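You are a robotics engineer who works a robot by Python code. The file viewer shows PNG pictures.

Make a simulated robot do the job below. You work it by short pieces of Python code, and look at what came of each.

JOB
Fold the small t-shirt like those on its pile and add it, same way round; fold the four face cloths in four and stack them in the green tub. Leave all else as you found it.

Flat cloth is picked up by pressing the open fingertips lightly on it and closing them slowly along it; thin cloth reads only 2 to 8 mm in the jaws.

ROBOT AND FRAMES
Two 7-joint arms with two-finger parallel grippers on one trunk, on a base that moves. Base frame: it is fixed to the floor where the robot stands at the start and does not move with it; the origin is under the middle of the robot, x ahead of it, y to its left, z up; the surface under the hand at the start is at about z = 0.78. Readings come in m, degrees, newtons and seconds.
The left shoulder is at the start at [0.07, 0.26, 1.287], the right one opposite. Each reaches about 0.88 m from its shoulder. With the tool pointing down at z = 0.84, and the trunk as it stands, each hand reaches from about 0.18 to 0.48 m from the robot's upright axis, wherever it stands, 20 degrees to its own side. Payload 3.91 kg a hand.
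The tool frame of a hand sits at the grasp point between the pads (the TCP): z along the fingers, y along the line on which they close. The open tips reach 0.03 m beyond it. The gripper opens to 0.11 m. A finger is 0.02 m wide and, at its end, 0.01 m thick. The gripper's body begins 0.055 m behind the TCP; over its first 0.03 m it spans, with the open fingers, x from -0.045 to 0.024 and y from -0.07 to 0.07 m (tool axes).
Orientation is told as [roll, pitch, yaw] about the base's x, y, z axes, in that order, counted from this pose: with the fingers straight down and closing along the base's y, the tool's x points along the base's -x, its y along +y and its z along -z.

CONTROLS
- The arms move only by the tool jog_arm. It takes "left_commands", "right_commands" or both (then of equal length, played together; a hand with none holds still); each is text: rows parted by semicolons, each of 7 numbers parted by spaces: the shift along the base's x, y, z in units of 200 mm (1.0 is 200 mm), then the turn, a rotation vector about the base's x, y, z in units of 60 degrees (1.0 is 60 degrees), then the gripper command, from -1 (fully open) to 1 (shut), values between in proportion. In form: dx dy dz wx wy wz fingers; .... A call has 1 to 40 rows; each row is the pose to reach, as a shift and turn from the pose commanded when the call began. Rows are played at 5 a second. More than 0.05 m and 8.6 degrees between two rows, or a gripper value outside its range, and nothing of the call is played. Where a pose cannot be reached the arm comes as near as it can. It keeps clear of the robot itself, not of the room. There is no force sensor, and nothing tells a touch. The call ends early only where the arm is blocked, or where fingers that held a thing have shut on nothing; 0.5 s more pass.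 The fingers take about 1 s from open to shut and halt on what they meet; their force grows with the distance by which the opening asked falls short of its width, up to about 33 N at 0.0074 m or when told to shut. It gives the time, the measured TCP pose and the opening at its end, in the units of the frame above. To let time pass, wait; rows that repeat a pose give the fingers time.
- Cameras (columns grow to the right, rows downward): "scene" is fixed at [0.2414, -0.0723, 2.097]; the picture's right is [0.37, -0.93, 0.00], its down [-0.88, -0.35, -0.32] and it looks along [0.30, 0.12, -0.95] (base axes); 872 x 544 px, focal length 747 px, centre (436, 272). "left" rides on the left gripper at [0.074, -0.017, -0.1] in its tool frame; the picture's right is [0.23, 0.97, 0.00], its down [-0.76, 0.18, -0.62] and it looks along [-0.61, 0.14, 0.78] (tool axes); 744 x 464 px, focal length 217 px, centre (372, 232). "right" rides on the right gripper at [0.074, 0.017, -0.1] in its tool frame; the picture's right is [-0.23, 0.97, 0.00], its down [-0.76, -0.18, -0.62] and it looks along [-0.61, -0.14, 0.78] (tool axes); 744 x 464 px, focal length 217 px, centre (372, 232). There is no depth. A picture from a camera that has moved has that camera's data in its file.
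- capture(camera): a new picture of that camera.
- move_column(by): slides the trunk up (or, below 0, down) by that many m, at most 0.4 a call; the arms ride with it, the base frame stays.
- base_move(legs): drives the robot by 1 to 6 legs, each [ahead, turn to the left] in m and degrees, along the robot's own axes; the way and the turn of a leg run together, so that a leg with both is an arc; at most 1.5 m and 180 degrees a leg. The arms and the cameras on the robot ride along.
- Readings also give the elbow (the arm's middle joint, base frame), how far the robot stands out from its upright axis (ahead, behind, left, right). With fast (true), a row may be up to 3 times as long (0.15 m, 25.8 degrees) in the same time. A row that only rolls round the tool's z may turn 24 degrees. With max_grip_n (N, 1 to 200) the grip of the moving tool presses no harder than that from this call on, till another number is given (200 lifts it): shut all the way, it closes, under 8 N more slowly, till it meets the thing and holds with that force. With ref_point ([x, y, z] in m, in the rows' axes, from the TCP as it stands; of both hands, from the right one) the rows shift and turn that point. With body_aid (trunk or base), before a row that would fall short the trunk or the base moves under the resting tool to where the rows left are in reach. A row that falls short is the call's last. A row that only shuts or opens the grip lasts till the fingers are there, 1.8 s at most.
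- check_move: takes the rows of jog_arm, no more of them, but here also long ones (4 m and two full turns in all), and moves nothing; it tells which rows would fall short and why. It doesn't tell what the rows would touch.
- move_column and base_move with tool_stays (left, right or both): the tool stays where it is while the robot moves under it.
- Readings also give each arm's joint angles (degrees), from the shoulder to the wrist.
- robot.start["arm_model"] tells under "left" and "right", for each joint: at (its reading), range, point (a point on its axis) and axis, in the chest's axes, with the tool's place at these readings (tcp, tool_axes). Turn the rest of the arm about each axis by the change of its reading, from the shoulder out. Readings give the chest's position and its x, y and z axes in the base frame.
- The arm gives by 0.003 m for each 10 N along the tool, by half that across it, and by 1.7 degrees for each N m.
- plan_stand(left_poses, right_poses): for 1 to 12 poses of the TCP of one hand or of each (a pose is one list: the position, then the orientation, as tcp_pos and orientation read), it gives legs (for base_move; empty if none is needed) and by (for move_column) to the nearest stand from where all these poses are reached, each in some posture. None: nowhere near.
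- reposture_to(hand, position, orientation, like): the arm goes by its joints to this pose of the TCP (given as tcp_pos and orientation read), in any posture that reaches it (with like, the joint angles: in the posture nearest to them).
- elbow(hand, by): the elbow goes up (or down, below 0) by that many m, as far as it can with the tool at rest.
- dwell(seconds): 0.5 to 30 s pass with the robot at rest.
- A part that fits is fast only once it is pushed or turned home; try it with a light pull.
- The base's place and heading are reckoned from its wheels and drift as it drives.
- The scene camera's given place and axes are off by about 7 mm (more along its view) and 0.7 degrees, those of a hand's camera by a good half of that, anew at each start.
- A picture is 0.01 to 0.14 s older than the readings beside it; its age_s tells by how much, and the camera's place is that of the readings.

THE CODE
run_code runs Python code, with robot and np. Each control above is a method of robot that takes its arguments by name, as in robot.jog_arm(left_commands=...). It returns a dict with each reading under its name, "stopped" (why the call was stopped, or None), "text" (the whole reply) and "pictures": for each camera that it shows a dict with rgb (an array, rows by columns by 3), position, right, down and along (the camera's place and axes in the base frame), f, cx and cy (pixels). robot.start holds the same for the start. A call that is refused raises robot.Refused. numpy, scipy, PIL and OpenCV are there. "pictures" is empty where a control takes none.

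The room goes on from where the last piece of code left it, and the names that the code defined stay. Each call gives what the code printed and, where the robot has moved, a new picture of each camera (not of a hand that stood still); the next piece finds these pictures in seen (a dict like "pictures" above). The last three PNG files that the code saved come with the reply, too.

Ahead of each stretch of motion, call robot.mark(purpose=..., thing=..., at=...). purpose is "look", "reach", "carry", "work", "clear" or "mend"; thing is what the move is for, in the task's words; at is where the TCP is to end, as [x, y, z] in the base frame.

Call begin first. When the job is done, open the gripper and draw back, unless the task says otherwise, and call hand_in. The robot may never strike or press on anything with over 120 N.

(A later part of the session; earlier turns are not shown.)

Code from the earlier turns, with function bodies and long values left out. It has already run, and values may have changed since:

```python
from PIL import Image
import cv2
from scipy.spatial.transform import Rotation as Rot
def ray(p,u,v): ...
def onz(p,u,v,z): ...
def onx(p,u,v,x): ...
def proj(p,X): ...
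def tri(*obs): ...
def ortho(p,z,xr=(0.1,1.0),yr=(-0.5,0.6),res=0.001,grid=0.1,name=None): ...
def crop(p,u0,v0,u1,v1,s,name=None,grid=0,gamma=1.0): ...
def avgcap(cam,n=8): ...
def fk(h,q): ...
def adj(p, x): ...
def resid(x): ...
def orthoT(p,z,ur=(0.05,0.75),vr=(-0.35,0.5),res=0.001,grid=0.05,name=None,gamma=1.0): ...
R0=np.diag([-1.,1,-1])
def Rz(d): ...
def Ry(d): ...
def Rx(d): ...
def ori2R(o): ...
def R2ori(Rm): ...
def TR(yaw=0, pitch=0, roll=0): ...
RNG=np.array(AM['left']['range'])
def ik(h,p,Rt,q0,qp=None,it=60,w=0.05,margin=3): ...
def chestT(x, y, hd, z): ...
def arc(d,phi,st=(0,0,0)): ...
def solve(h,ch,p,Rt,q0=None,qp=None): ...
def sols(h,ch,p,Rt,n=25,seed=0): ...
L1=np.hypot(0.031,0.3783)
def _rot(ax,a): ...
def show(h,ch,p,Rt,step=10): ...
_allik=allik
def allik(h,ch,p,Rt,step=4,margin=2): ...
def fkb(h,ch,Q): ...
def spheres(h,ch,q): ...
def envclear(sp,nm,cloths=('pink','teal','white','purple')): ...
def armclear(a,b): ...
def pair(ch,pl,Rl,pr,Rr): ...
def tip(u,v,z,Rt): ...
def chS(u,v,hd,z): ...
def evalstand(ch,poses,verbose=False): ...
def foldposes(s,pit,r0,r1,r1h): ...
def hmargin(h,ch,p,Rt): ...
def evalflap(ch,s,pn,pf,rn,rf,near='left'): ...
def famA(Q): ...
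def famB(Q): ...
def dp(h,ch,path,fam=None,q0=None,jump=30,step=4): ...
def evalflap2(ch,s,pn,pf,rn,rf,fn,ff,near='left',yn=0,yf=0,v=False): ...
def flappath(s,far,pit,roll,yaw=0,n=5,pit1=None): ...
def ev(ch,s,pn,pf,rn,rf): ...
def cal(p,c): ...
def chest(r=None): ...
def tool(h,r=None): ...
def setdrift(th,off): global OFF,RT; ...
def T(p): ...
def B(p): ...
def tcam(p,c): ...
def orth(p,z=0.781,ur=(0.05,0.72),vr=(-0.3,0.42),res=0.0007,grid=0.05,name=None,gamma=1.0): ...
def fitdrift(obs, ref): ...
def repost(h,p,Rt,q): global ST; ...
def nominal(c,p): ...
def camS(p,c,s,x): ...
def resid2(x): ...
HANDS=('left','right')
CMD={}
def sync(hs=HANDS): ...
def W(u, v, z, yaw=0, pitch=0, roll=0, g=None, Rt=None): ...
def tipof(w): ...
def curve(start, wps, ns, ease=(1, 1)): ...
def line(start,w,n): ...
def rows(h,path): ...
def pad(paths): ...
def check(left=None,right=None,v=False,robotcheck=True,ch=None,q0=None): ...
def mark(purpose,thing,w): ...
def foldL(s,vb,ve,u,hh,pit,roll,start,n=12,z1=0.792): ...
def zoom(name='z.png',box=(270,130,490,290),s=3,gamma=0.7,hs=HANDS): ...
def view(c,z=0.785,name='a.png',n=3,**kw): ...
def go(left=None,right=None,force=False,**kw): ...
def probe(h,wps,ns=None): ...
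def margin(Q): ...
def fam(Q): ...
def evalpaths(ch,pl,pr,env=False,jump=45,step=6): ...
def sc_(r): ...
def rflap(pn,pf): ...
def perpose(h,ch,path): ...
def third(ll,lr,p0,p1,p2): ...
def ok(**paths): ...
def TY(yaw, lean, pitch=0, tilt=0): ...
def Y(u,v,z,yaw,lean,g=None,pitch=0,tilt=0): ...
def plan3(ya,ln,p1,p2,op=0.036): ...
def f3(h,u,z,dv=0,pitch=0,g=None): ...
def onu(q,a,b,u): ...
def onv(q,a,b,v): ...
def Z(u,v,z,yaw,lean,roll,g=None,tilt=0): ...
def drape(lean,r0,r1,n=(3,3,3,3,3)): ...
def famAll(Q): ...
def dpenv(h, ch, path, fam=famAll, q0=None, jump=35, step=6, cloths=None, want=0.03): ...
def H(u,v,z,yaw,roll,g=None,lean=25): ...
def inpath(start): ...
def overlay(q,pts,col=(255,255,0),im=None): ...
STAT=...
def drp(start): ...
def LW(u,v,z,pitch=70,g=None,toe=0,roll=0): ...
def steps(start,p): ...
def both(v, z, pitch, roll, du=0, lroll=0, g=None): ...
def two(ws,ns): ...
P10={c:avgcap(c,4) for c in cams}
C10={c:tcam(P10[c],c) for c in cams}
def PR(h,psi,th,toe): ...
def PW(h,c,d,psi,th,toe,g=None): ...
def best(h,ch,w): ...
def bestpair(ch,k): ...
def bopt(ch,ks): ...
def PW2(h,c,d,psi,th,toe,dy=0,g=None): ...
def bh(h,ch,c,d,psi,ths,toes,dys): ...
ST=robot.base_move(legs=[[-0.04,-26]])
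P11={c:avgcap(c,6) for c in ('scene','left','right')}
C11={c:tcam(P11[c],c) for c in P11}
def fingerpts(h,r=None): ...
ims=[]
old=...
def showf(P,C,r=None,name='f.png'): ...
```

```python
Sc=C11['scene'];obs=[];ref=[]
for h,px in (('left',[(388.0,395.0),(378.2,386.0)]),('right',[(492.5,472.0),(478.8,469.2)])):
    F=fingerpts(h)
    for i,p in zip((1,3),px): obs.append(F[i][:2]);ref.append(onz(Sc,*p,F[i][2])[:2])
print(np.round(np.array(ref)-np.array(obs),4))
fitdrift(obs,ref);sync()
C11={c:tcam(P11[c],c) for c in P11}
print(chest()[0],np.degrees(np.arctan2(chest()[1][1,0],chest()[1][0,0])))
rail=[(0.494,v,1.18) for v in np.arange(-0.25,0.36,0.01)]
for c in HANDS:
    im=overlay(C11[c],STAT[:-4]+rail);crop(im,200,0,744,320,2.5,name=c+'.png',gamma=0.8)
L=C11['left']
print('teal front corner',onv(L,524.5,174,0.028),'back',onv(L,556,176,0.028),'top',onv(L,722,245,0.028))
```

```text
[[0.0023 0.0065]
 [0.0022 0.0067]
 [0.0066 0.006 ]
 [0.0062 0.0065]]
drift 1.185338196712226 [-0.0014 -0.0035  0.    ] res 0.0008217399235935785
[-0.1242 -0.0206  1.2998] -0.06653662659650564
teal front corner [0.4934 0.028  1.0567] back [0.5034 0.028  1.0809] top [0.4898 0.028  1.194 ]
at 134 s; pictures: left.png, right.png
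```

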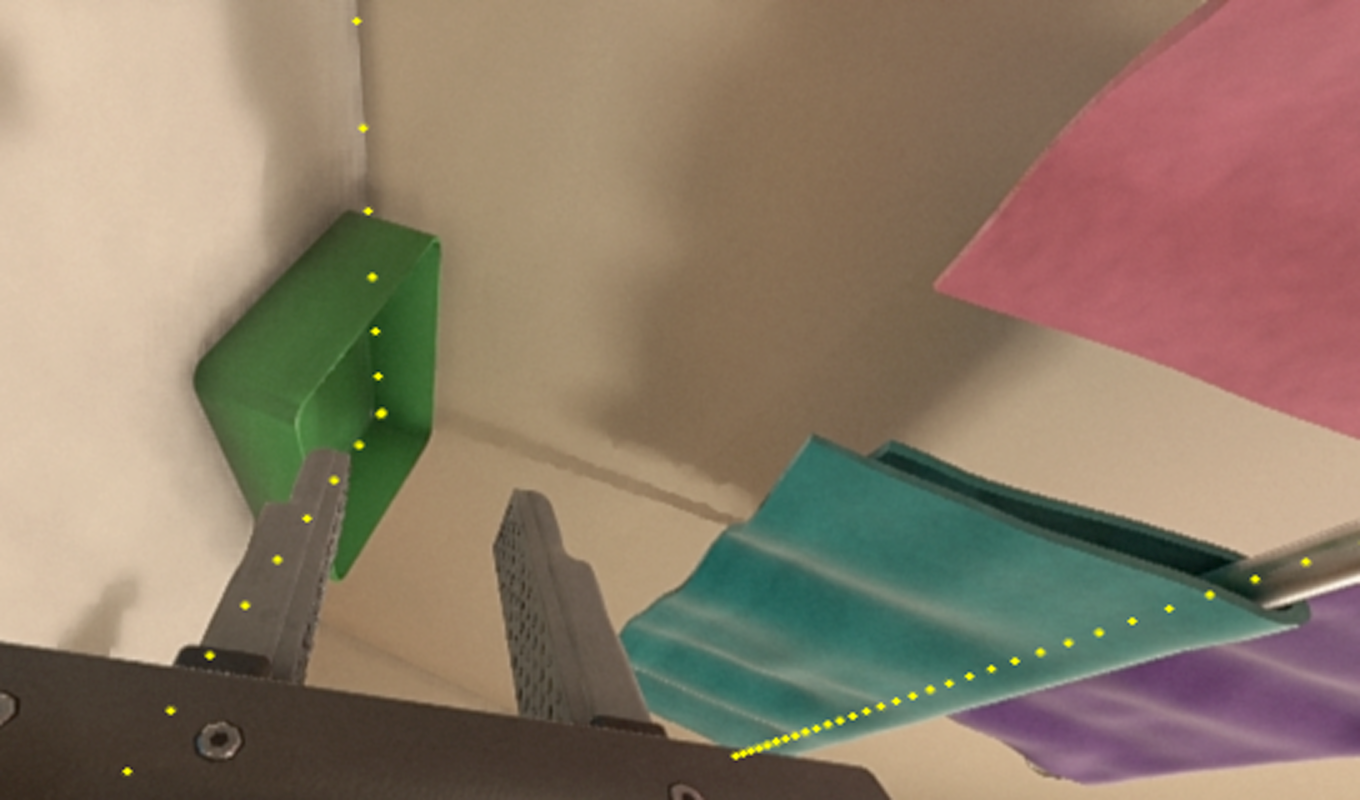

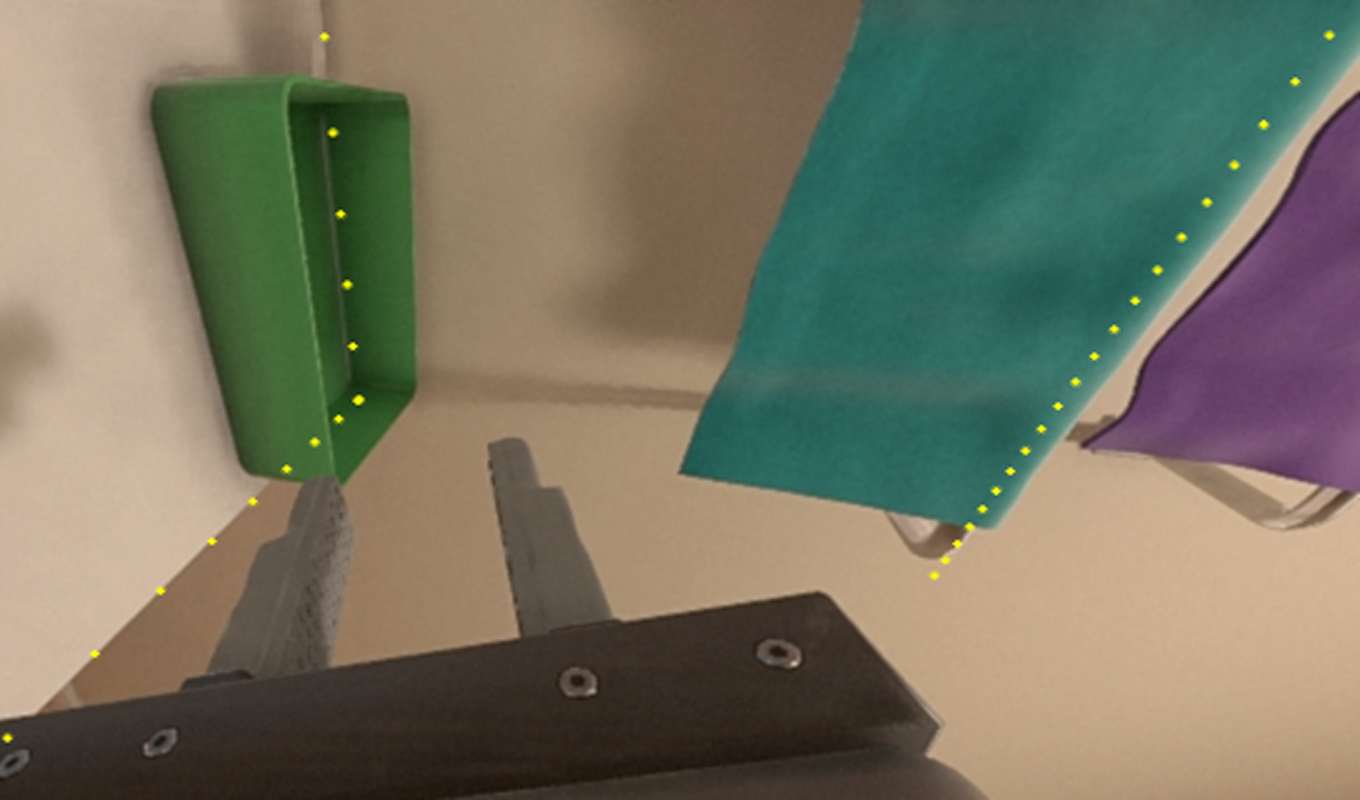

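```python
RLO=np.array([0.494,1.180])
def railc(R,v,th,back,side=0):
    a=np.radians(th);return np.array([R[0]-back*np.sin(a)+side*np.cos(a),v,R[1]+back*np.cos(a)+side*np.sin(a)])
TH=62;VC=-0.0945
pre={h:PW(h,railc(RLO,VC,TH,0.045),0.088,0,TH,25,0.05) for h in HANDS}
R0r=CMD['right'][1];R1r=pre['right'][1]
Rend=R1r@Rz(180)   # same pointing, not yet rolled
dR=Rot.from_matrix(Rend@R0r.T).as_rotvec();print(np.degrees(np.linalg.norm(dR)))
def rmid(t): return Rot.from_rotvec(dR*t).as_matrix()@R0r@Rz(-180*t)
mid=W(0.375,-0.19,1.10,Rt=rmid(0.5),g=0.045)
pR=curve(CMD['right'],[mid,pre['right']],[16,16])
Rl=Rot.from_rotvec(Rot.from_matrix(pre['left'][1]@CMD['left'][1].T).as_rotvec()*0.5).as_matrix()@CMD['left'][1]
pL=curve(CMD['left'],[W(0.405,0.012,1.10,Rt=Rl,g=0.045),pre['left']],[16,16])
print(steps(CMD['right'],pR));Q=check(pL,pR)
print(Q['right'][::4].round(0),Q['left'][::4].round(0))
```

```text
31.836405656387832
(np.float64(0.01397141527997155), np.float64(6.967910917390732))
left no path at row 12
right no path at row 5
right hand would fall short: row 12, 13, 14, 15, 16, 17, 18, 19, 20, 21, 22, 23, 24, 25, 26, 27, 28 (row 12: the arm would meet the robot's body; short by 0.009 m and 4.0 degrees; another posture of the arm reaches the last pose; with body_aid the robot looks for a place from which the rows are in reach)
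Traceback (most recent call last):
  File "code91", line 16, in <module>
    print(Q['right'][::4].round(0),Q['left'][::4].round(0))
          ~~~~~~~~~~^^^^^
TypeError: 'NoneType' object is not subscriptable
at 134 s; pictures: scene
```

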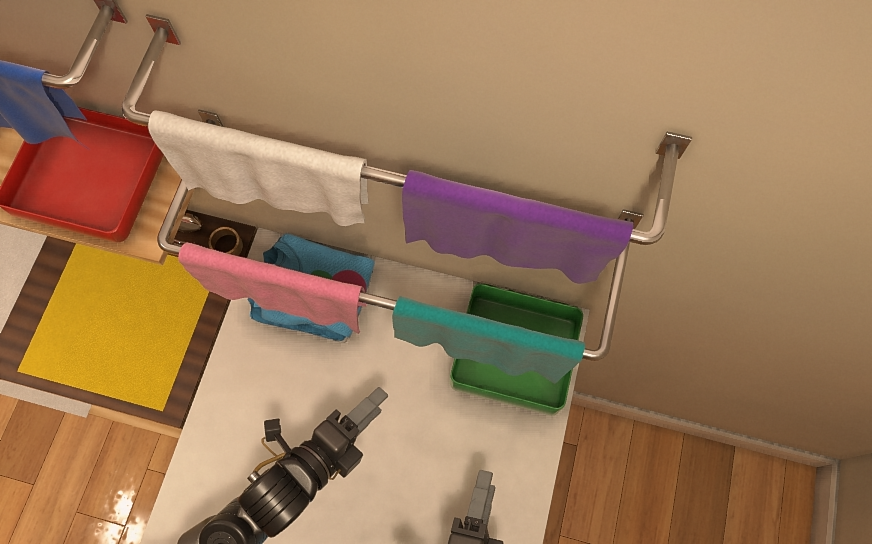

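```python
ch=chest()
for h,p in (('left',pL),('right',pR)):
    for w in p[::3]+[p[-1]]:
        m,q=best(h,ch,w);print(h,tipof(w).round(3),m,None if q is None else q.round(0))
for h in HANDS:
  for toe in (25,35,45):
    print(h,toe,[[best(h,ch,PW(h,(u,VC,z),0.088,0,th,toe))[0] for th in (45,60,75,90)] for u,z in ((0.43,1.0),(0.43,1.05),(0.44,1.1),(0.44,1.15),(0.454,1.2),(0.494,1.18))])
```

```text
left [0.406 0.04  0.962] 23 [  54.   31. -111.  121.   57.  -56.  -54.]
left [0.406 0.037 0.977] 21 [  56.   30. -113.  123.   59.  -59.  -54.]
left [0.405 0.031 1.005] 17 [  62.   28. -117.  126.   64.  -64.  -54.]
left [0.405 0.024 1.039] 14 [  69.   26. -121.  130.   70.  -70.  -54.]
left [0.405 0.017 1.073] 11 [ 29.  21. -45. 133. -21. -75. -30.]
left [0.405 0.012 1.1  ] 9 [ 20.   6. -41. 134.  23. -82. -86.]
left [0.41  0.008 1.124] 9 [ 27.   7. -44. 135.  26. -87. -82.]
left [0.421 0.003 1.149] 2 [ 98.  17. -96. 134. -81. -63.  98.]
left [ 0.434 -0.001  1.173] 2 [ 29.  -8. -29. 131.  14. -95. -86.]
left [ 0.447 -0.005  1.191] 15 [ 39.  -0. -41. 129.  37. -97. -90.]
left [ 0.454 -0.006  1.2  ] 16 [ 113.   19. -105.  127.  -56.  -51.   86.]
left [ 0.454 -0.007  1.201] 17 [ 113.   19. -106.  127.  -55.  -51.   86.]
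right [ 0.336 -0.148  0.951] 0 [-20.  -6. -32. 127.  36. -27.  50.]
right [ 0.339 -0.154  0.968] 13 [ -7.   8. -50. 130.  61. -32.  42.]
right [ 0.346 -0.165  0.998] 5 [  4.  15. -63. 136.  78. -39.  22.]
right [ 0.355 -0.177  1.035] 2 [-10.  -4. -27. 142.  37. -54.   2.]
right [ 0.365 -0.186  1.071] -99 None
right [ 0.375 -0.19   1.1  ] -99 None
right [ 0.389 -0.189  1.124] -99 None
right [ 0.408 -0.188  1.15 ] 0 [ 121.   35. -145.  144.    1.  -69.   90.]
right [ 0.428 -0.186  1.173] 3 [ 123.   41. -135.  140.  -15.  -58.   78.]
right [ 0.444 -0.184  1.191] 7 [ 122.   44. -129.  136.  -20.  -48.   62.]
right [ 0.454 -0.183  1.2  ] 9 [ 93.  51. -81. 134. -53. -42.  54.]
right [ 0.454 -0.182  1.201] 2 [  42.   12.  -29.  134.   71. -113. -126.]
left 25 [[26, 23, 27, 33], [22, 19, 21, 26], [22, 18, 17, 21], [21, 15, 14, 16], [24, 17, 14, 15], [32, 26, 22, 24]]
left 35 [[27, 25, 28, 34], [23, 21, 22, 27], [23, 19, 18, 22], [21, 16, 15, 17], [24, 18, 15, 16], [32, 27, 24, 25]]
left 45 [[31, 30, 30, 36], [26, 24, 25, 29], [25, 22, 22, 24], [23, 19, 18, 20], [26, 21, 18, 19], [35, 30, 28, 28]]
right 25 [[20, 18, 21, 27], [16, 12, 14, 19], [15, 10, 11, 14], [7, 8, 7, 9], [18, -99, 7, 8], [26, 19, 16, 17]]
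right 35 [[23, 22, 24, 31], [19, 16, 18, 23], [18, 15, 14, 18], [17, 4, -99, 13], [20, 14, -99, -99], [29, 23, 20, 22]]
right 45 [[29, 28, 30, 35], [25, 23, 24, 28], [23, 21, 20, 24], [22, 18, 16, 19], [25, 19, 17, 17], [33, 28, 26, 28]]
at 134 s; pictures: none, as the robot has not moved
```

```python
def fams(h,ch,w):
    Q=allik(h,ch,w[0],w[1],step=2,margin=0)
    if not len(Q): return []
    Q=Q[margin(Q)>0]
    if not len(Q): return []
    from scipy.sparse.csgraph import connected_components
    n,l=connected_components(np.abs(Q[:,None]-Q[None]).max(2)<22)
    o=[]
    for i in range(n):
        q=Q[l==i];m=margin(q);o.append((int(m.max()),q[m.argmax()].round(0).astype(int).tolist(),(int(q[:,6].min()),int(q[:,6].max()))))
    return sorted(o,reverse=True)
K2={'teal':((0.494,-0.095,1.18),0.088,0,62,28),'tealup':((0.44,-0.095,1.22),0.088,0,62,28),'pink':((0.494,0.2,1.18),0.088,0,90,28),'pinkup':((0.43,0.2,1.21),0.088,0,80,28),'purp':((0.569,-0.095,1.38),0.088,0,60,28),'purpup':((0.51,-0.095,1.42),0.088,0,60,28),'whit':((0.569,0.2,1.38),0.088,0,60,28),
'mid':((0.41,-0.05,1.05),0.088,15,55,28),'lay':((0.33,-0.06,0.79),0.088,38,35,28),'p2':((0.36,-0.03,0.78),0.04,-52,10,22),'tub0':((0.65,-0.155,0.92),0.04,0,65,22),'tub1':((0.548,-0.155,0.805),0.04,0,40,22)}
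for k,a in K2.items():
    for h in HANDS: print(k,h,fams(h,ch,PW(h,*a)))
```

```text
teal left [(25, [86, 27, -78, 118, -54, -51, 52], (42, 74)), (7, [41, -11, -34, 117, 74, -95, -136], (-138, -134))]
teal right [(20, [64, 45, -47, 124, -60, -38, 32], (30, 42)), (8, [-56, 139, 40, 125, -1, -35, 42], (40, 44)), (4, [38, -9, -4, 124, 60, -111, -148], (-150, -148))]
tealup left [(14, [130, 14, -127, 130, -30, -48, 86], (86, 86)), (14, [109, 22, -97, 130, -60, -49, 84], (84, 84)), (11, [52, 6, -54, 130, 62, -103, -96], (-96, -96)), (7, [38, -9, -30, 130, 28, -103, -94], (-94, -94))]
tealup right [(8, [121, 50, -118, 136, -27, -38, 52], (52, 52)), (8, [91, 52, -74, 136, -56, -37, 54], (54, 54)), (6, [-42, 141, 31, 136, -1, -38, 50], (50, 50)), (6, [-59, 130, 62, 136, -27, -38, 52], (52, 52))]
pink left [(25, [20, 26, 20, 118, -58, -20, -34], (-36, -20)), (24, [80, 72, -107, 119, 26, -16, -16], (-16, -16)), (24, [58, 73, -78, 120, 17, -15, -18], (-18, -18)), (15, [98, 69, -131, 119, 36, -17, -14], (-14, -14)), (3, [-63, 131, 5, 118, 67, -21, -8], (-10, -6))]
pink right [(27, [70, 4, -99, 102, 52, -61, -50], (-92, 92))]
pinkup left []
pinkup right [(27, [82, 5, -101, 117, 34, -83, -24], (-70, 74)), (7, [116, -15, -113, 114, -76, -68, 118], (110, 122)), (7, [45, -13, -69, 114, 76, -68, -114], (-116, -106))]
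purp left [(40, [125, 21, -102, 94, -43, -13, 62], (40, 84)), (6, [74, -15, -21, 89, 71, -108, -134], (-140, -122))]
purp right [(43, [126, 40, -104, 99, -40, -5, 50], (34, 64)), (7, [-58, 139, 83, 99, -45, -6, 48], (44, 60)), (3, [146, -17, 143, 96, 64, -14, 98], (98, 98)), (1, [71, -18, 16, 101, 19, -114, -120], (-126, -118))]
purpup left [(35, [134, 22, -102, 102, -48, -11, 72], (60, 90)), (0, [72, -19, -13, 104, 29, -115, -100], (-102, -100))]
purpup right [(35, [134, 43, -102, 108, -47, -4, 58], (48, 68)), (10, [-52, 136, 88, 107, -53, -5, 56], (52, 66)), (0, [158, -17, 146, 106, 64, -8, 94], (94, 94))]
whit left [(42, [126, 55, -103, 93, -42, 8, 34], (16, 48)), (20, [-46, 126, 63, 94, -33, 10, 38], (30, 60)), (11, [143, 1, 135, 88, 73, -6, 88], (84, 92))]
whit right [(23, [117, 0, -87, 74, -54, -20, 58], (6, 100))]
mid left [(9, [58, 29, -89, 134, 14, -90, -6], (-16, 0))]
mid right [(21, [44, 43, -44, 122, -50, -30, 10], (6, 22))]
lay left [(22, [53, 12, -121, 110, 1, -92, 60], (20, 108)), (11, [-5, -1, -60, 106, 71, -49, -78], (-82, -72))]
lay right [(54, [55, 37, -93, 86, -30, 4, -10], (-44, 16)), (6, [77, -15, 137, 76, 77, -24, 58], (54, 60))]
p2 left [(29, [70, 6, -105, 59, -54, 13, 0], (-32, 32))]
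p2 right [(28, [12, 8, -45, 103, -13, -85, 20], (-66, 158))]
tub0 left [(19, [61, -3, -92, 47, 5, -28, -2], (-66, 60))]
tub0 right [(54, [59, 31, -89, 71, 5, -18, -4], (-98, 36)), (3, [87, -17, 143, 69, 29, -53, 108], (104, 114))]
tub1 left [(21, [54, -1, -85, 53, -18, -32, 10], (-50, 74))]
tub1 right [(56, [55, 33, -87, 76, -17, -19, 10], (-78, 48)), (3, [82, -17, 141, 73, 40, -39, 108], (104, 110))]
at 134 s; pictures: none, as the robot has not moved
```

```python
def ik5(h,ch,p,Rt,step=4,margin=0):
    cp,cR=ch;s=1 if h=='left' else -1
    p=cR.T@(np.asarray(p,float)-cp);R7=cR.T@Rt@R0;Sh=np.array([0.0699,0.2601*s,0])
    W6=p+R7@[0,0,0.19];s7=R7.T@(Sh-W6);D=np.linalg.norm(s7)
    t5=np.radians(np.arange(-84,84.1,step));q4=np.radians(np.arange(0,150,1.5));off=np.arctan2(-0.031,0.3783)
    def abc(t5,q4):
        a=0.031+L1*np.sin(q4+off);r=0.2321+L1*np.cos(q4+off)
        return a+0*t5,r*np.sin(t5),r*np.cos(t5)+0.0774
    a,b,c=abc(t5[:,None],q4[None]);g=np.sqrt(a*a+b*b+c*c)-D
    i,j=np.nonzero(g[:,:-1]*g[:,1:]<0)
    if not len(i):return np.zeros((0,7))
    Q4=q4[j]+np.radians(1.5)*g[i,j]/(g[i,j]-g[i,j+1]);T5=t5[i];a,b,c=abc(T5,Q4)
    rho=np.hypot(s7[0],s7[1]);k=np.abs(b)<rho;Q4,T5,a,b,c=Q4[k],T5[k],a[k],b[k],c[k]
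    if not len(a):return np.zeros((0,7))
    out=[]
    for sg in (1,-1):
        x=sg*np.sqrt(rho**2-b*b)
        Q7=np.degrees(np.arctan2(b,x)-np.arctan2(s7[1],s7[0]));Q7=(Q7+180)%360-180
        Q6=np.degrees(np.arctan2(c,a)-np.arctan2(s7[2],x));Q6=(Q6+180)%360-180
        R3=R7@_rot(2,-Q7)@_rot(1,Q6)@_rot(0,-np.degrees(T5))@_rot(1,np.degrees(Q4))
        e=Rot.from_matrix(R3).as_euler('YXZ',degrees=True)
        for e2 in (e,np.c_[e[:,0]+180,180-e[:,1],e[:,2]+180]):
            e2=(e2+180)%360-180
            out.append(np.c_[-e2[:,0],s*e2[:,1],s*e2[:,2],np.degrees(Q4),s*np.degrees(T5),Q6,Q7])
    Q=np.concatenate(out);return Q[((Q>RNG[:,0]+margin)&(Q<RNG[:,1]-margin)).all(1)]
def allik(h,ch,p,Rt,step=4,margin=2):
    Q=np.concatenate([_allik(h,ch,p,Rt,step,margin),ik5(h,ch,p,Rt,step,margin)])
    if h=='right': Q[:,6]*=-1
    return Q
w=PW('left',*K2['pinkup']);Q=allik('left',ch,w[0],w[1]);k=fkb('left',ch,Q);print(len(Q),np.abs(k['P']-w[0]).max(),np.abs(k['R7']@R0-w[1]).max())
for k,a in K2.items():
    for h in HANDS: print(k,h,fams(h,ch,PW(h,*a))[:2])
```

```text
42 1.0088788359174927e-06 1.4710455076283324e-15
teal left [(25, [83, 26, -73, 118, -58, -52, 50], (41, 74)), (8, [42, -10, -35, 117, 76, -95, -137], (-138, -132))]
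teal right [(20, [63, 44, -44, 124, -62, -38, 32], (29, 42)), (8, [-57, 138, 41, 125, -2, -35, 42], (40, 44))]
tealup left [(14, [103, 23, -88, 129, -68, -49, 83], (82, 87)), (12, [40, -7, -34, 130, 34, -103, -94], (-97, -93))]
tealup right [(8, [132, 45, -137, 136, -12, -38, 51], (50, 55)), (8, [-45, 138, 36, 136, -6, -38, 50], (49, 52))]
pink left [(25, [20, 26, 19, 118, -58, -20, -34], (-37, -12)), (3, [-62, 135, -1, 117, 74, -23, -7], (-10, -5))]
pink right [(27, [69, 4, -99, 102, 52, -61, -50], (-92, 92))]
pinkup left [(10, [73, 83, -83, 134, 0, -23, -1], (-1, 0)), (10, [-53, 102, 33, 134, 14, -23, -1], (-2, -1))]
pinkup right [(27, [82, 5, -101, 116, 34, -83, -24], (-70, 74)), (8, [116, -15, -114, 114, -76, -68, 118], (110, 122))]
purp left [(42, [126, 21, -104, 94, -42, -12, 63], (39, 84)), (7, [74, -15, -20, 90, 68, -108, -133], (-140, -122))]
purp right [(43, [126, 40, -104, 99, -40, -5, 50], (32, 65)), (7, [-58, 139, 83, 99, -45, -6, 48], (44, 60))]
purpup left [(35, [134, 22, -101, 102, -48, -11, 72], (59, 90)), (0, [72, -19, -13, 104, 29, -115, -100], (-102, -100))]
purpup right [(35, [133, 43, -100, 107, -48, -4, 58], (48, 69)), (10, [-53, 136, 89, 107, -54, -6, 56], (51, 67))]
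whit left [(42, [126, 55, -103, 93, -42, 8, 34], (16, 48)), (20, [-45, 126, 61, 94, -32, 11, 39], (29, 60))]
whit right [(23, [117, 0, -87, 74, -54, -20, 58], (6, 100))]
mid left [(9, [58, 29, -89, 134, 14, -90, -6], (-17, 1))]
mid right [(21, [37, 36, -30, 122, -62, -31, 8], (5, 22))]
lay left [(22, [52, 12, -121, 110, 0, -92, 60], (20, 108)), (12, [-4, 0, -62, 106, 72, -49, -77], (-82, -71))]
lay right [(54, [55, 37, -93, 86, -30, 4, -10], (-44, 16)), (7, [77, -14, 139, 77, 76, -23, 57], (54, 60))]
p2 left [(29, [70, 6, -105, 59, -54, 13, 0], (-32, 32))]
p2 right [(28, [12, 8, -45, 103, -14, -85, 21], (-66, 158))]
tub0 left [(19, [61, -3, -92, 47, 5, -28, -2], (-66, 60))]
tub0 right [(54, [59, 31, -89, 71, 5, -18, -4], (-98, 36)), (3, [87, -17, 143, 69, 29, -53, 108], (104, 114))]
tub1 left [(21, [54, -1, -85, 53, -18, -32, 10], (-50, 74))]
tub1 right [(56, [55, 33, -87, 76, -17, -19, 10], (-78, 48)), (4, [82, -17, 143, 73, 40, -38, 107], (104, 110))]
at 134 s; pictures: none, as the robot has not moved
```

```python
TOE=30
pre={h:PW(h,railc(RLO,VC,TH,0.04),0.088,0,TH,TOE,0.05) for h in HANDS}
Rend=pre['right'][1]@Rz(180);dR=Rot.from_matrix(Rend@R0r.T).as_rotvec()
def rm2(t,r,dth=0): return Ry(-dth)@Rot.from_rotvec(dR*t).as_matrix()@R0r@Rz(-180*r)
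pR=curve(CMD['right'],[W(0.43,-0.185,0.99,Rt=rm2(0.8,0.5),g=0.035),W(0.442,-0.185,1.09,Rt=rm2(1,0.85,-5),g=0.035),pre['right']],[14,9,9])
pL=curve(CMD['left'],[PW('left',(0.43,VC+0.02,1.0),0.088,0,62,TOE,0.035),PW('left',(0.442,VC,1.09),0.088,0,57,TOE,0.035),pre['left']],[14,9,9])
print(steps(CMD['right'],pR));Q=check(pL,pR)
for h in HANDS:
    if Q[h] is not None: print(Q[h][::3].round(0))
```

```text
(np.float64(0.015883912662619907), np.float64(7.740351785467961))
left 32 rows, step 0.016 1.4 margin 18 env (0.009, 'teal', 'finger', 30) end [ 120.   21. -122.  126.  -26.  -48.   71.]
right 32 rows, step 0.016 7.7 margin 13 env (0.009, 'teal', 'finger', 30) end [101.  54. -97. 131. -32. -36.  42.]
arms (0.117, 'body', 'cam', 0)
every row is in reach
[[   8.   18.  -42.  122.   10.  -51.  -74.]
 [  13.   23.  -48.  122.   12.  -52.  -66.]
 [  21.   28.  -57.  121.   12.  -52.  -53.]
 [  31.   31.  -65.  121.   10.  -53.  -38.]
 [  42.   34.  -76.  121.    8.  -54.  -23.]
 [  58.   34.  -89.  122.    4.  -57.   -5.]
 [  75.   32. -100.  123.  -10.  -59.   22.]
 [  92.   27. -110.  124.  -22.  -57.   47.]
 [ 103.   24. -115.  126.  -26.  -54.   60.]
 [ 114.   22. -120.  126.  -26.  -51.   68.]
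 [ 120.   21. -122.  126.  -26.  -49.   71.]]
[[-14.   2. -43. 127.  50. -28.  52.]
 [-12.   6. -40. 127.  44. -31.  49.]
 [ -5.  16. -40. 127.  36. -39.  46.]
 [  7.  32. -45. 126.  24. -45.  51.]
 [ 22.  44. -53. 125.   6. -48.  61.]
 [ 40.  51. -67. 126.  -6. -46.  64.]
 [ 57.  55. -77. 128. -16. -43.  60.]
 [ 73.  56. -87. 129. -22. -40.  54.]
 [ 83.  56. -90. 131. -28. -39.  50.]
 [ 93.  55. -93. 131. -32. -37.  46.]
 [100.  54. -97. 131. -32. -36.  42.]]
at 134 s; pictures: scene
```

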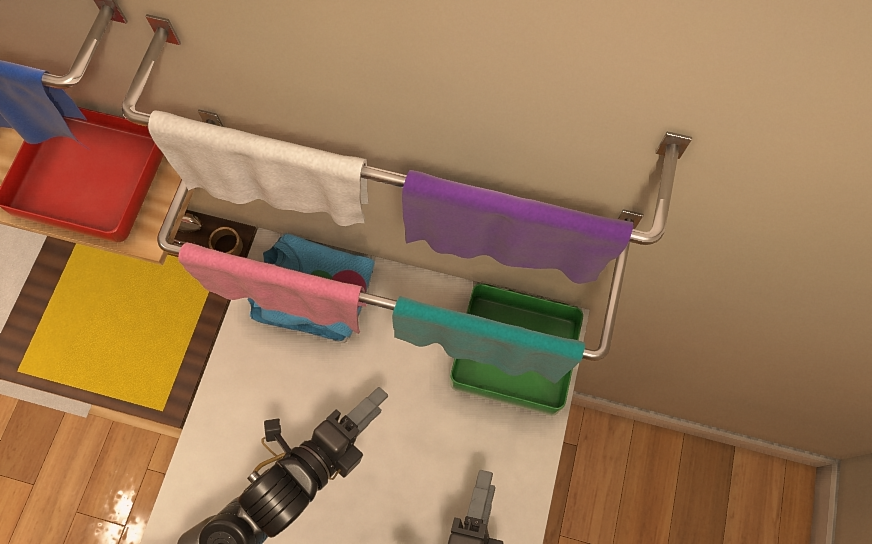

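```python
print(onz(C11['scene'],833,462,0.08))
mark('reach','teal face cloth',pre['right'])
r=go(pL,pR);print(r['text'])
def snap(cs=('scene','left','right'),n=5):
    global PP,CC
    PP={c:avgcap(c,n) for c in cs};CC={c:tcam(PP[c],c) for c in cs}
snap()
for c in HANDS:
    im=overlay(CC[c],rail);im=overlay(CC[c],fingerpts(c),(255,0,0),im);crop(im,172,60,572,330,3.5,name=c+'.png',gamma=0.8,grid=20)
```

```text
[ 0.6912 -1.0509  0.08  ]
left tip [ 0.4591 -0.0062  1.1983] err mm [ 0.4  0.3 -0.4] deg [-0.1  0.3  0.2] gap 0.0502 [84.0, 24.9, -69.0, 125.4, -70.7, -51.4, 63.5]
right tip [ 0.4595 -0.1821  1.1986] err mm [ 0.7  0.4 -0.3] deg [ 0.2 -0.1 -0.2] gap 0.0502 [68.8, 48.5, -49.3, 131.3, -61.9, -36.4, 41.1]
t 141.0 chest z 1.2997
clock: 141.0
left_tcp_pos: [0.4332, 0.0632, 1.2106]
left_orientation: [65.1, -13.8, -110.1]
left_finger_gap: 0.0502
left_joint angles: [84.0, 24.9, -69.0, 125.4, -70.7, -51.4, 63.5]
left_elbow: [0.257, 0.409, 1.274]
right_tcp_pos: [0.4575, -0.1412, 1.2107]
right_orientation: [-65.5, -13.7, 123.6]
right_finger_gap: 0.0502
right_joint angles: [68.8, 48.5, -49.3, 131.3, -61.9, -36.4, 41.1]
right_elbow: [0.267, -0.517, 1.222]
left joints allow a turn about the tool's z of: [240.0, -110.0]
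right joints allow a turn about the tool's z of: [130.0, -210.0]
trunk travel left (down, up): [-0.81, 0.13]
robot x, y, heading: [-0.121, -0.0286, 6.7]
stands out: [0.6, 0.28, 0.46, 0.61]
chest position: [-0.1195, -0.0309, 1.2997]
chest axes: [[0.9933, 0.1155, -0.0001], [-0.1155, 0.9933, 0.0], [0.0001, 0.0, 1.0]]
at 141 s; pictures: scene, right, left, left.png, right.png
```

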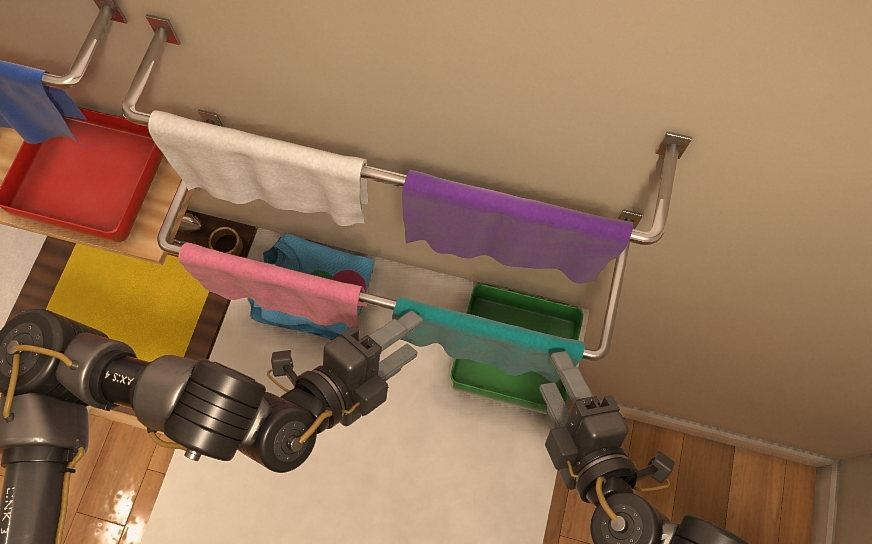

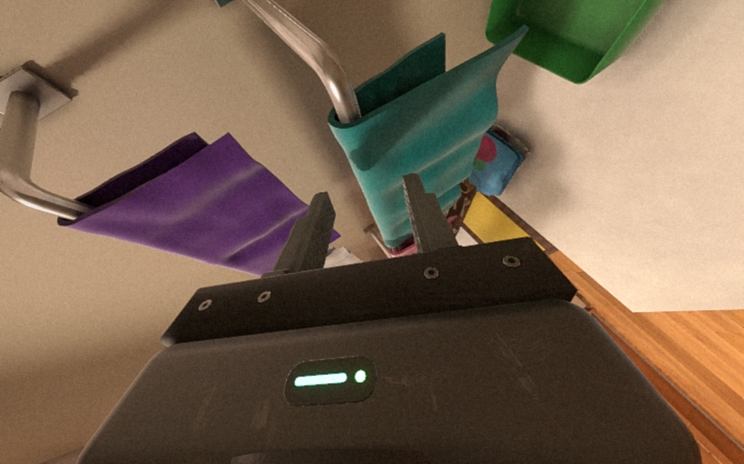

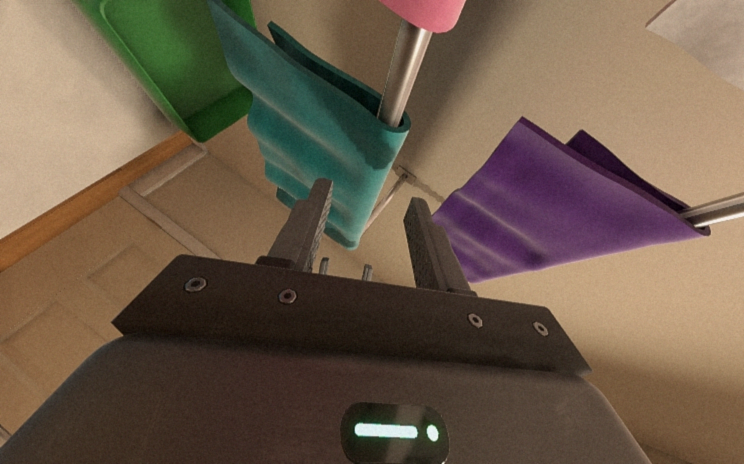

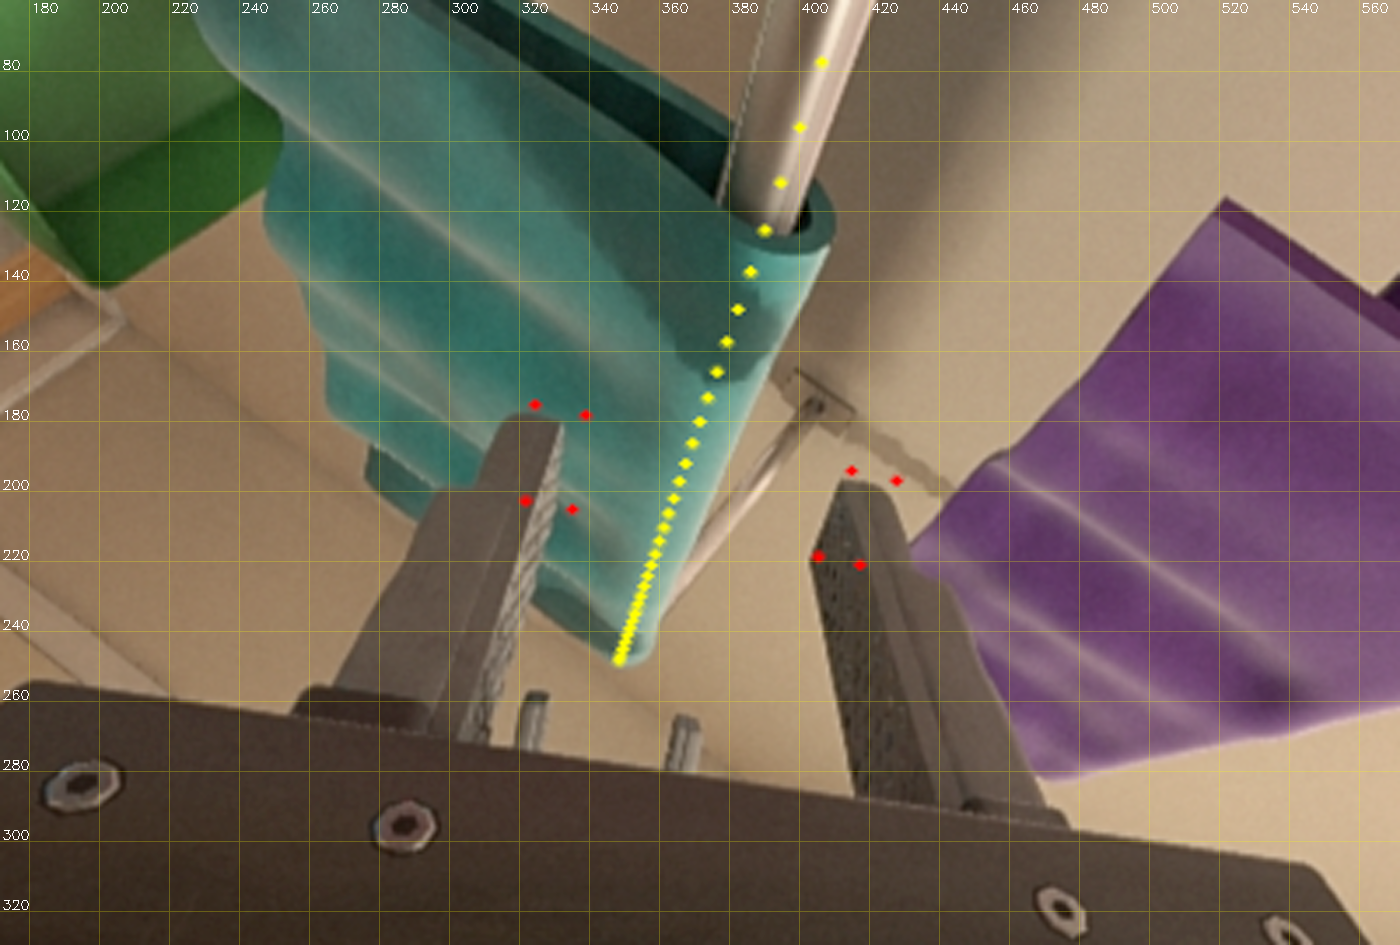

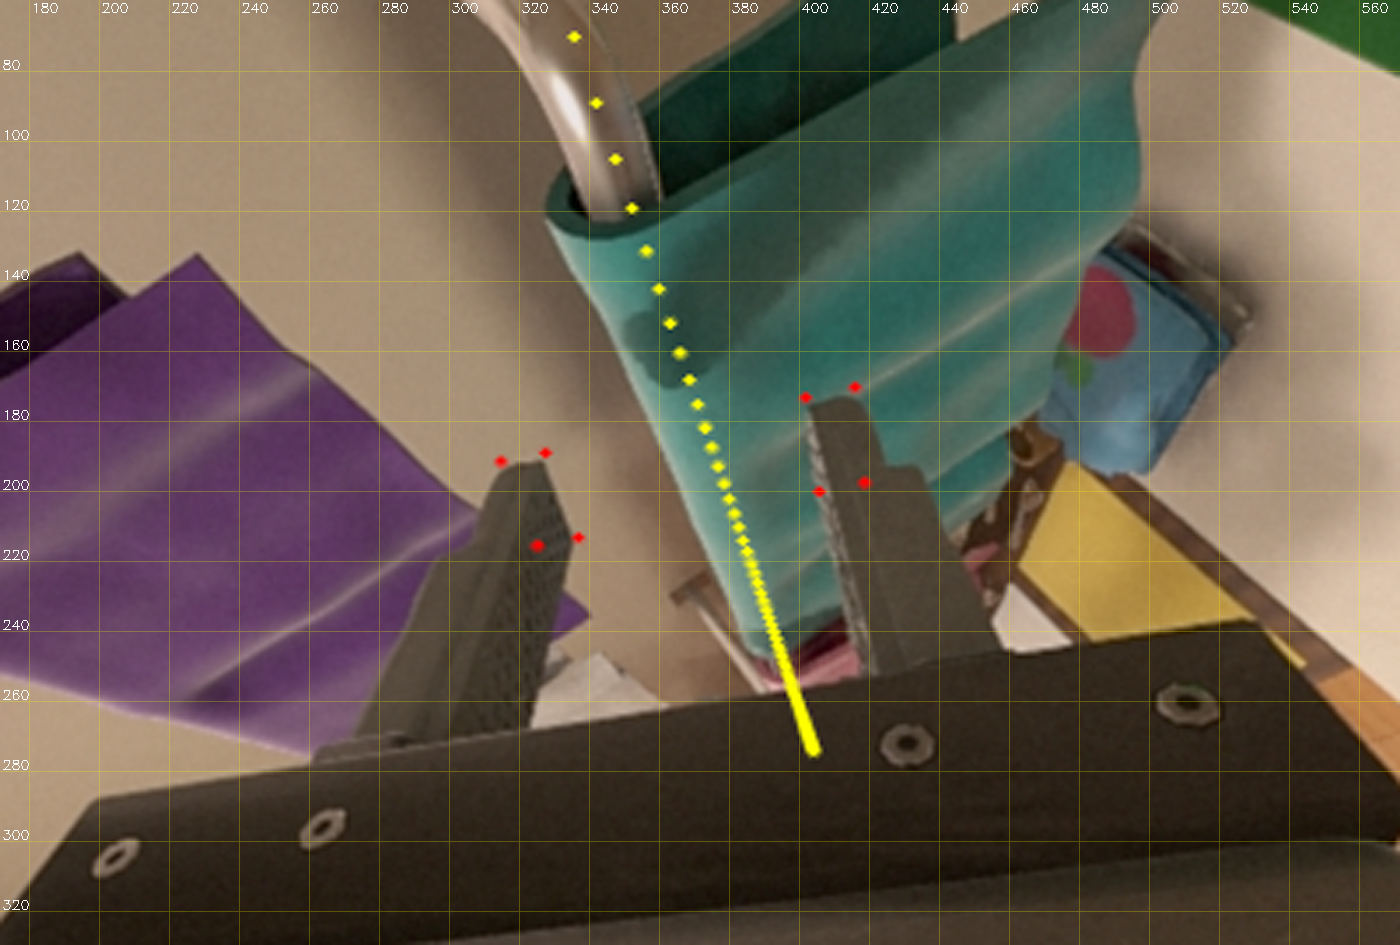

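```python
C12,P12=dict(CC),dict(PP)
L,Rr=C12['left'],C12['right']
print('left edge',onu(L,394,127,0.492),'right edge',onu(Rr,345,122,0.492))
print([(round(v,3),proj(L,(0.494,v,1.18)).round(0)) for v in (0.02,0.03,0.04)],[(round(v,3),proj(Rr,(0.494,v,1.18)).round(0)) for v in (-0.21,-0.22,-0.23)])
print('teal L back',tri((L,271,21),(C11['left'],556,176)),'teal R front',tri((Rr,527,26),(C11['right'],472.5,189)),'teal R back',onv(Rr,444,34,-0.219))
print('purple L front',tri((L,522,117),(C10['right'],631,263)),onv(L,522,117,0.028),'back',onv(L,582,130,0.028))
print('purple R front',tri((Rr,228,132),(C11['right'],634,178)),'back',onv(Rr,195,132,-0.219))
print('upper rail',tri((L,693,216),(C12['scene'],403,181)),tri((Rr,79,211),(C12['scene'],631,236)))
crop(P12['left'],480,80,744,300,5,name='l.png',grid=20,gamma=0.7);crop(P12['right'],0,100,260,300,5,name='r.png',grid=20,gamma=0.7);
```

```text
left edge [0.492  0.0225 1.1835] right edge [ 0.492  -0.2128  1.1856]
[(0.02, array([390., 125.])), (0.03, array([395., 112.])), (0.04, array([400.,  96.]))] [(-0.21, array([352., 119.])), (-0.22, array([347., 105.])), (-0.23, array([342.,  89.]))]
teal L back (array([0.5012, 0.0286, 1.0801]), [0.0008, 0.0008]) teal R front (array([ 0.4825, -0.2031,  1.0436]), [0.0009, 0.0009]) teal R back [ 0.4996 -0.219   1.1029]
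purple L front (array([0.5637, 0.0274, 1.2475]), [0.0009, 0.0009]) [0.5642 0.028  1.2471] back [0.5929 0.028  1.2909]
purple R front (array([ 0.5681, -0.2021,  1.255 ]), [0.0009, 0.0009]) back [ 0.5577 -0.219   1.2697]
upper rail (array([0.5724, 0.0312, 1.3789]), [0.0004, 0.0004]) (array([ 0.5733, -0.2125,  1.3759]), [0.0028, 0.0028])
at 141 s; pictures: l.png, r.png
```

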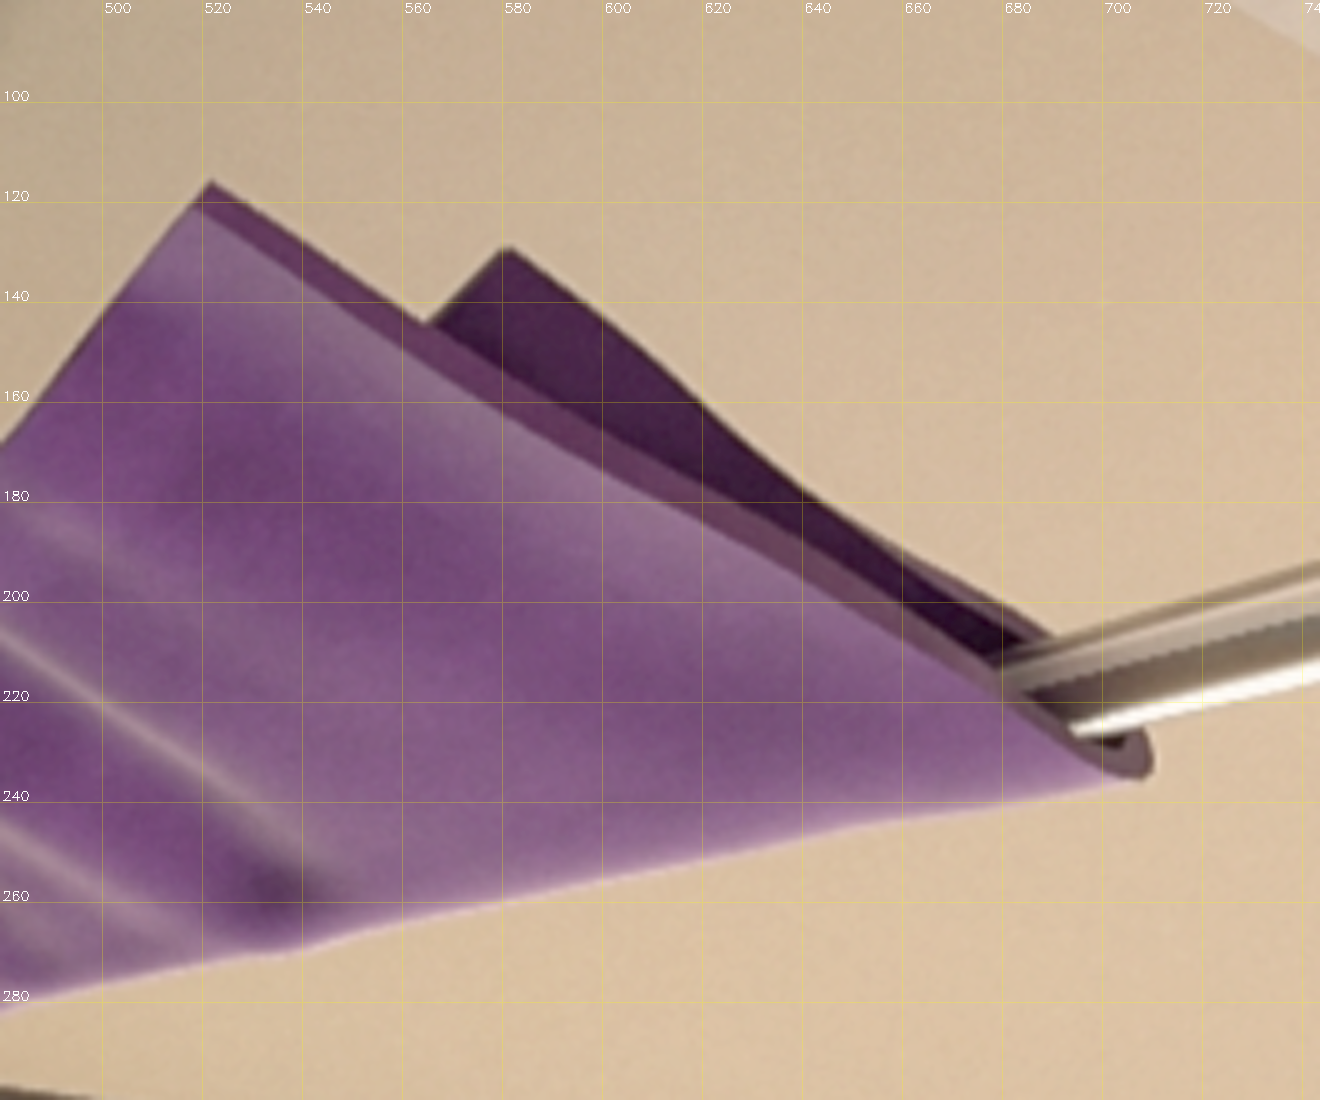

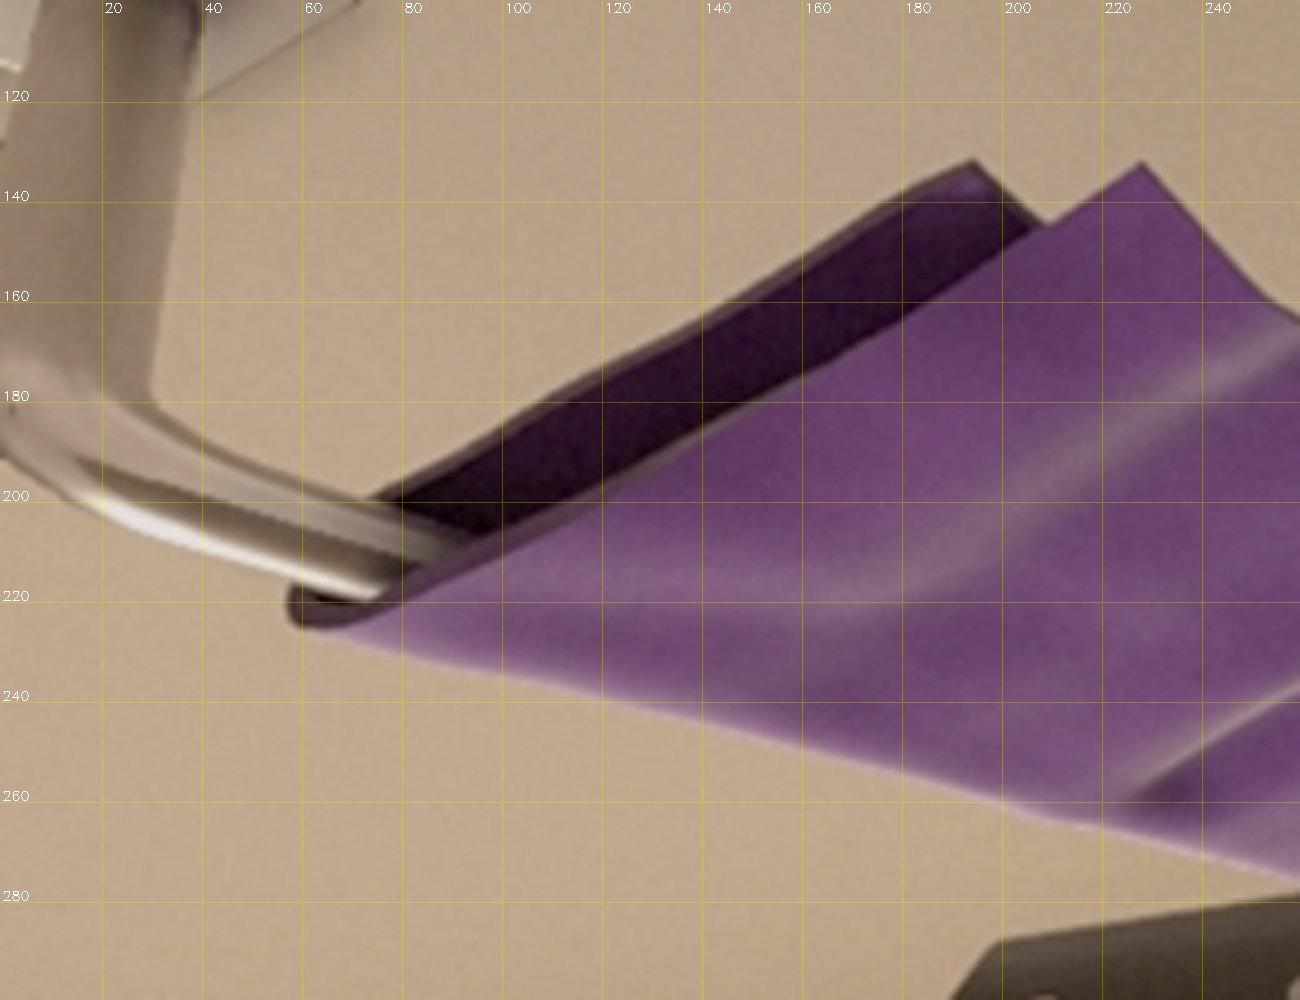

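```python
def RW(h,R,v,th,back,side=0,g=None,toe=30): return W(*railc(R,v,th,back,side),g=g,Rt=PR(h,0,th,toe))
def railpinch(h,R,v,th,delta,s0=0,n0=8):
    e=0.004 if delta>0 else 0
    p=curve(CMD[h],[RW(h,R,v,th,-0.004-delta,s0+e,0.038)],[n0])
    p+=[RW(h,R,v,th,-0.004-delta,s0+e,0.0)]*3
    p+=line(p[-1],RW(h,R,v,th,-0.004,s0+e*0.8,0),2)
    p+=line(p[-1],RW(h,R,v,th,-0.002,s0,0),2)
    p+=line(p[-1],RW(h,R,v,th,0.020,s0,0),7)
    return p
pL=railpinch('left',RLO,-0.008,70,0,0);pR=railpinch('right',RLO,-0.182,88,0.007,0.001)
print(steps(CMD['right'],pR));Q=check(pL,pR)
def fingerclear(p,R):
    # least distance of the finger boxes from the rail's axis
    o=[]
    for w in p:
        X=np.array([w[0]+w[1]@[x,s*(w[2]/2+y),z] for s in (1,-1) for x in (-0.01,0.01) for y in (0,0.01) for z in np.arange(0,0.031,0.002)])
        o.append(np.hypot(X[:,0]-R[0],X[:,2]-R[1]).min())
    return np.round(o,4)
print(fingerclear(pL[:8],RLO),fingerclear(pR[:8],RLO))
```

```text
(np.float64(0.00933865425930174), np.float64(4.7734374999999964))
left 22 rows, step 0.008 1.5 margin 18 env (-0.012, 'railLo', 'finger', 6) end [ 112.   23. -122.  125.  -12.  -58.   49.]
right 22 rows, step 0.009 4.8 margin 13 env (-0.012, 'railLo', 'finger', 5) end [ 39.  48. -47. 129.  -2. -39. -29.]
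arms (0.162, 'finger', 'finger', 5)
every row is in reach
[0.0409 0.0361 0.03   0.0242 0.0205 0.0197 0.0195 0.019 ] [0.0402 0.0337 0.0252 0.0169 0.0129 0.0133 0.014  0.014 ]
at 141 s; pictures: scene
```

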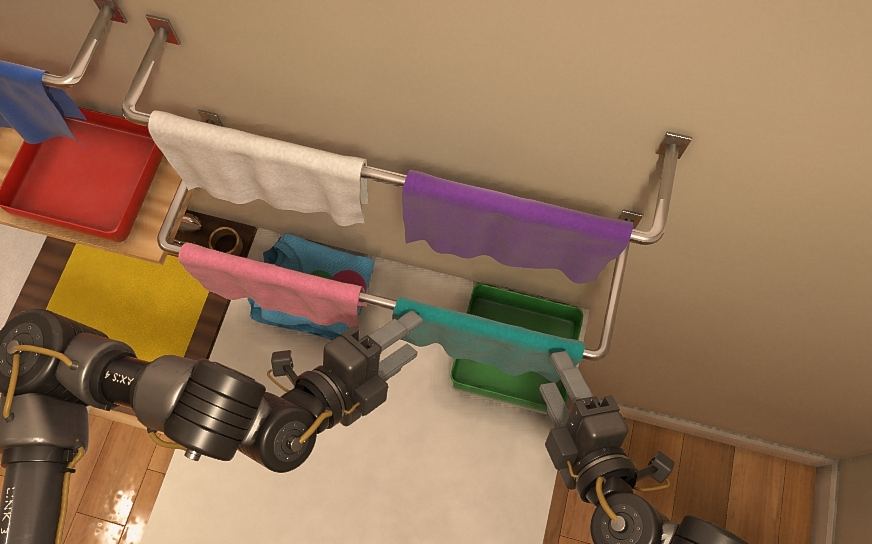

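```python
def railpinch(h,R,v,th,g,s0=0,n0=6,toe=30):
    p=curve(CMD[h],[RW(h,R,v,th,-0.004,s0,g,toe)],[n0])
    p+=line(p[-1],RW(h,R,v,th,-0.004,s0,0.016,toe),4)
    p+=[RW(h,R,v,th,-0.004,s0,0.0,toe)]*2
    p+=line(p[-1],RW(h,R,v,th,0.020,s0,0,toe),8)
    return p
pL=railpinch('left',RLO,-0.009,62,0.04);pR=railpinch('right',RLO,-0.181,72,0.06,0.001)
print(fingerclear(pL[:6],RLO),fingerclear(pR[:6],RLO))
mark('reach','teal face cloth',pR[8])
r=go(pL,pR,max_grip_n=9);print(r['stopped'])
snap();zoom(box=(250,100,500,290),s=3)
```

```text
[0.0399 0.0332 0.026  0.0218 0.0208 0.02  ] [0.0406 0.0343 0.0282 0.0262 0.0277 0.029 ]
left tip [ 0.4768 -0.0089  1.1891] err mm [ 0.4 -0.  -0.3] deg [ 0.1 -0.1  0.2] gap 0.0073 [80.1, 25.2, -67.2, 121.5, -65.0, -52.0, 53.6]
right tip [ 0.4758 -0.181   1.1872] err mm [0.5 0.  0. ] deg [0.1 0.  0. ] gap 0.0108 [54.4, 48.2, -44.2, 129.7, -42.6, -42.6, 14.4]
t 148.3 chest z 1.2998
None
at 149 s; pictures: scene, right, left, z.png
```

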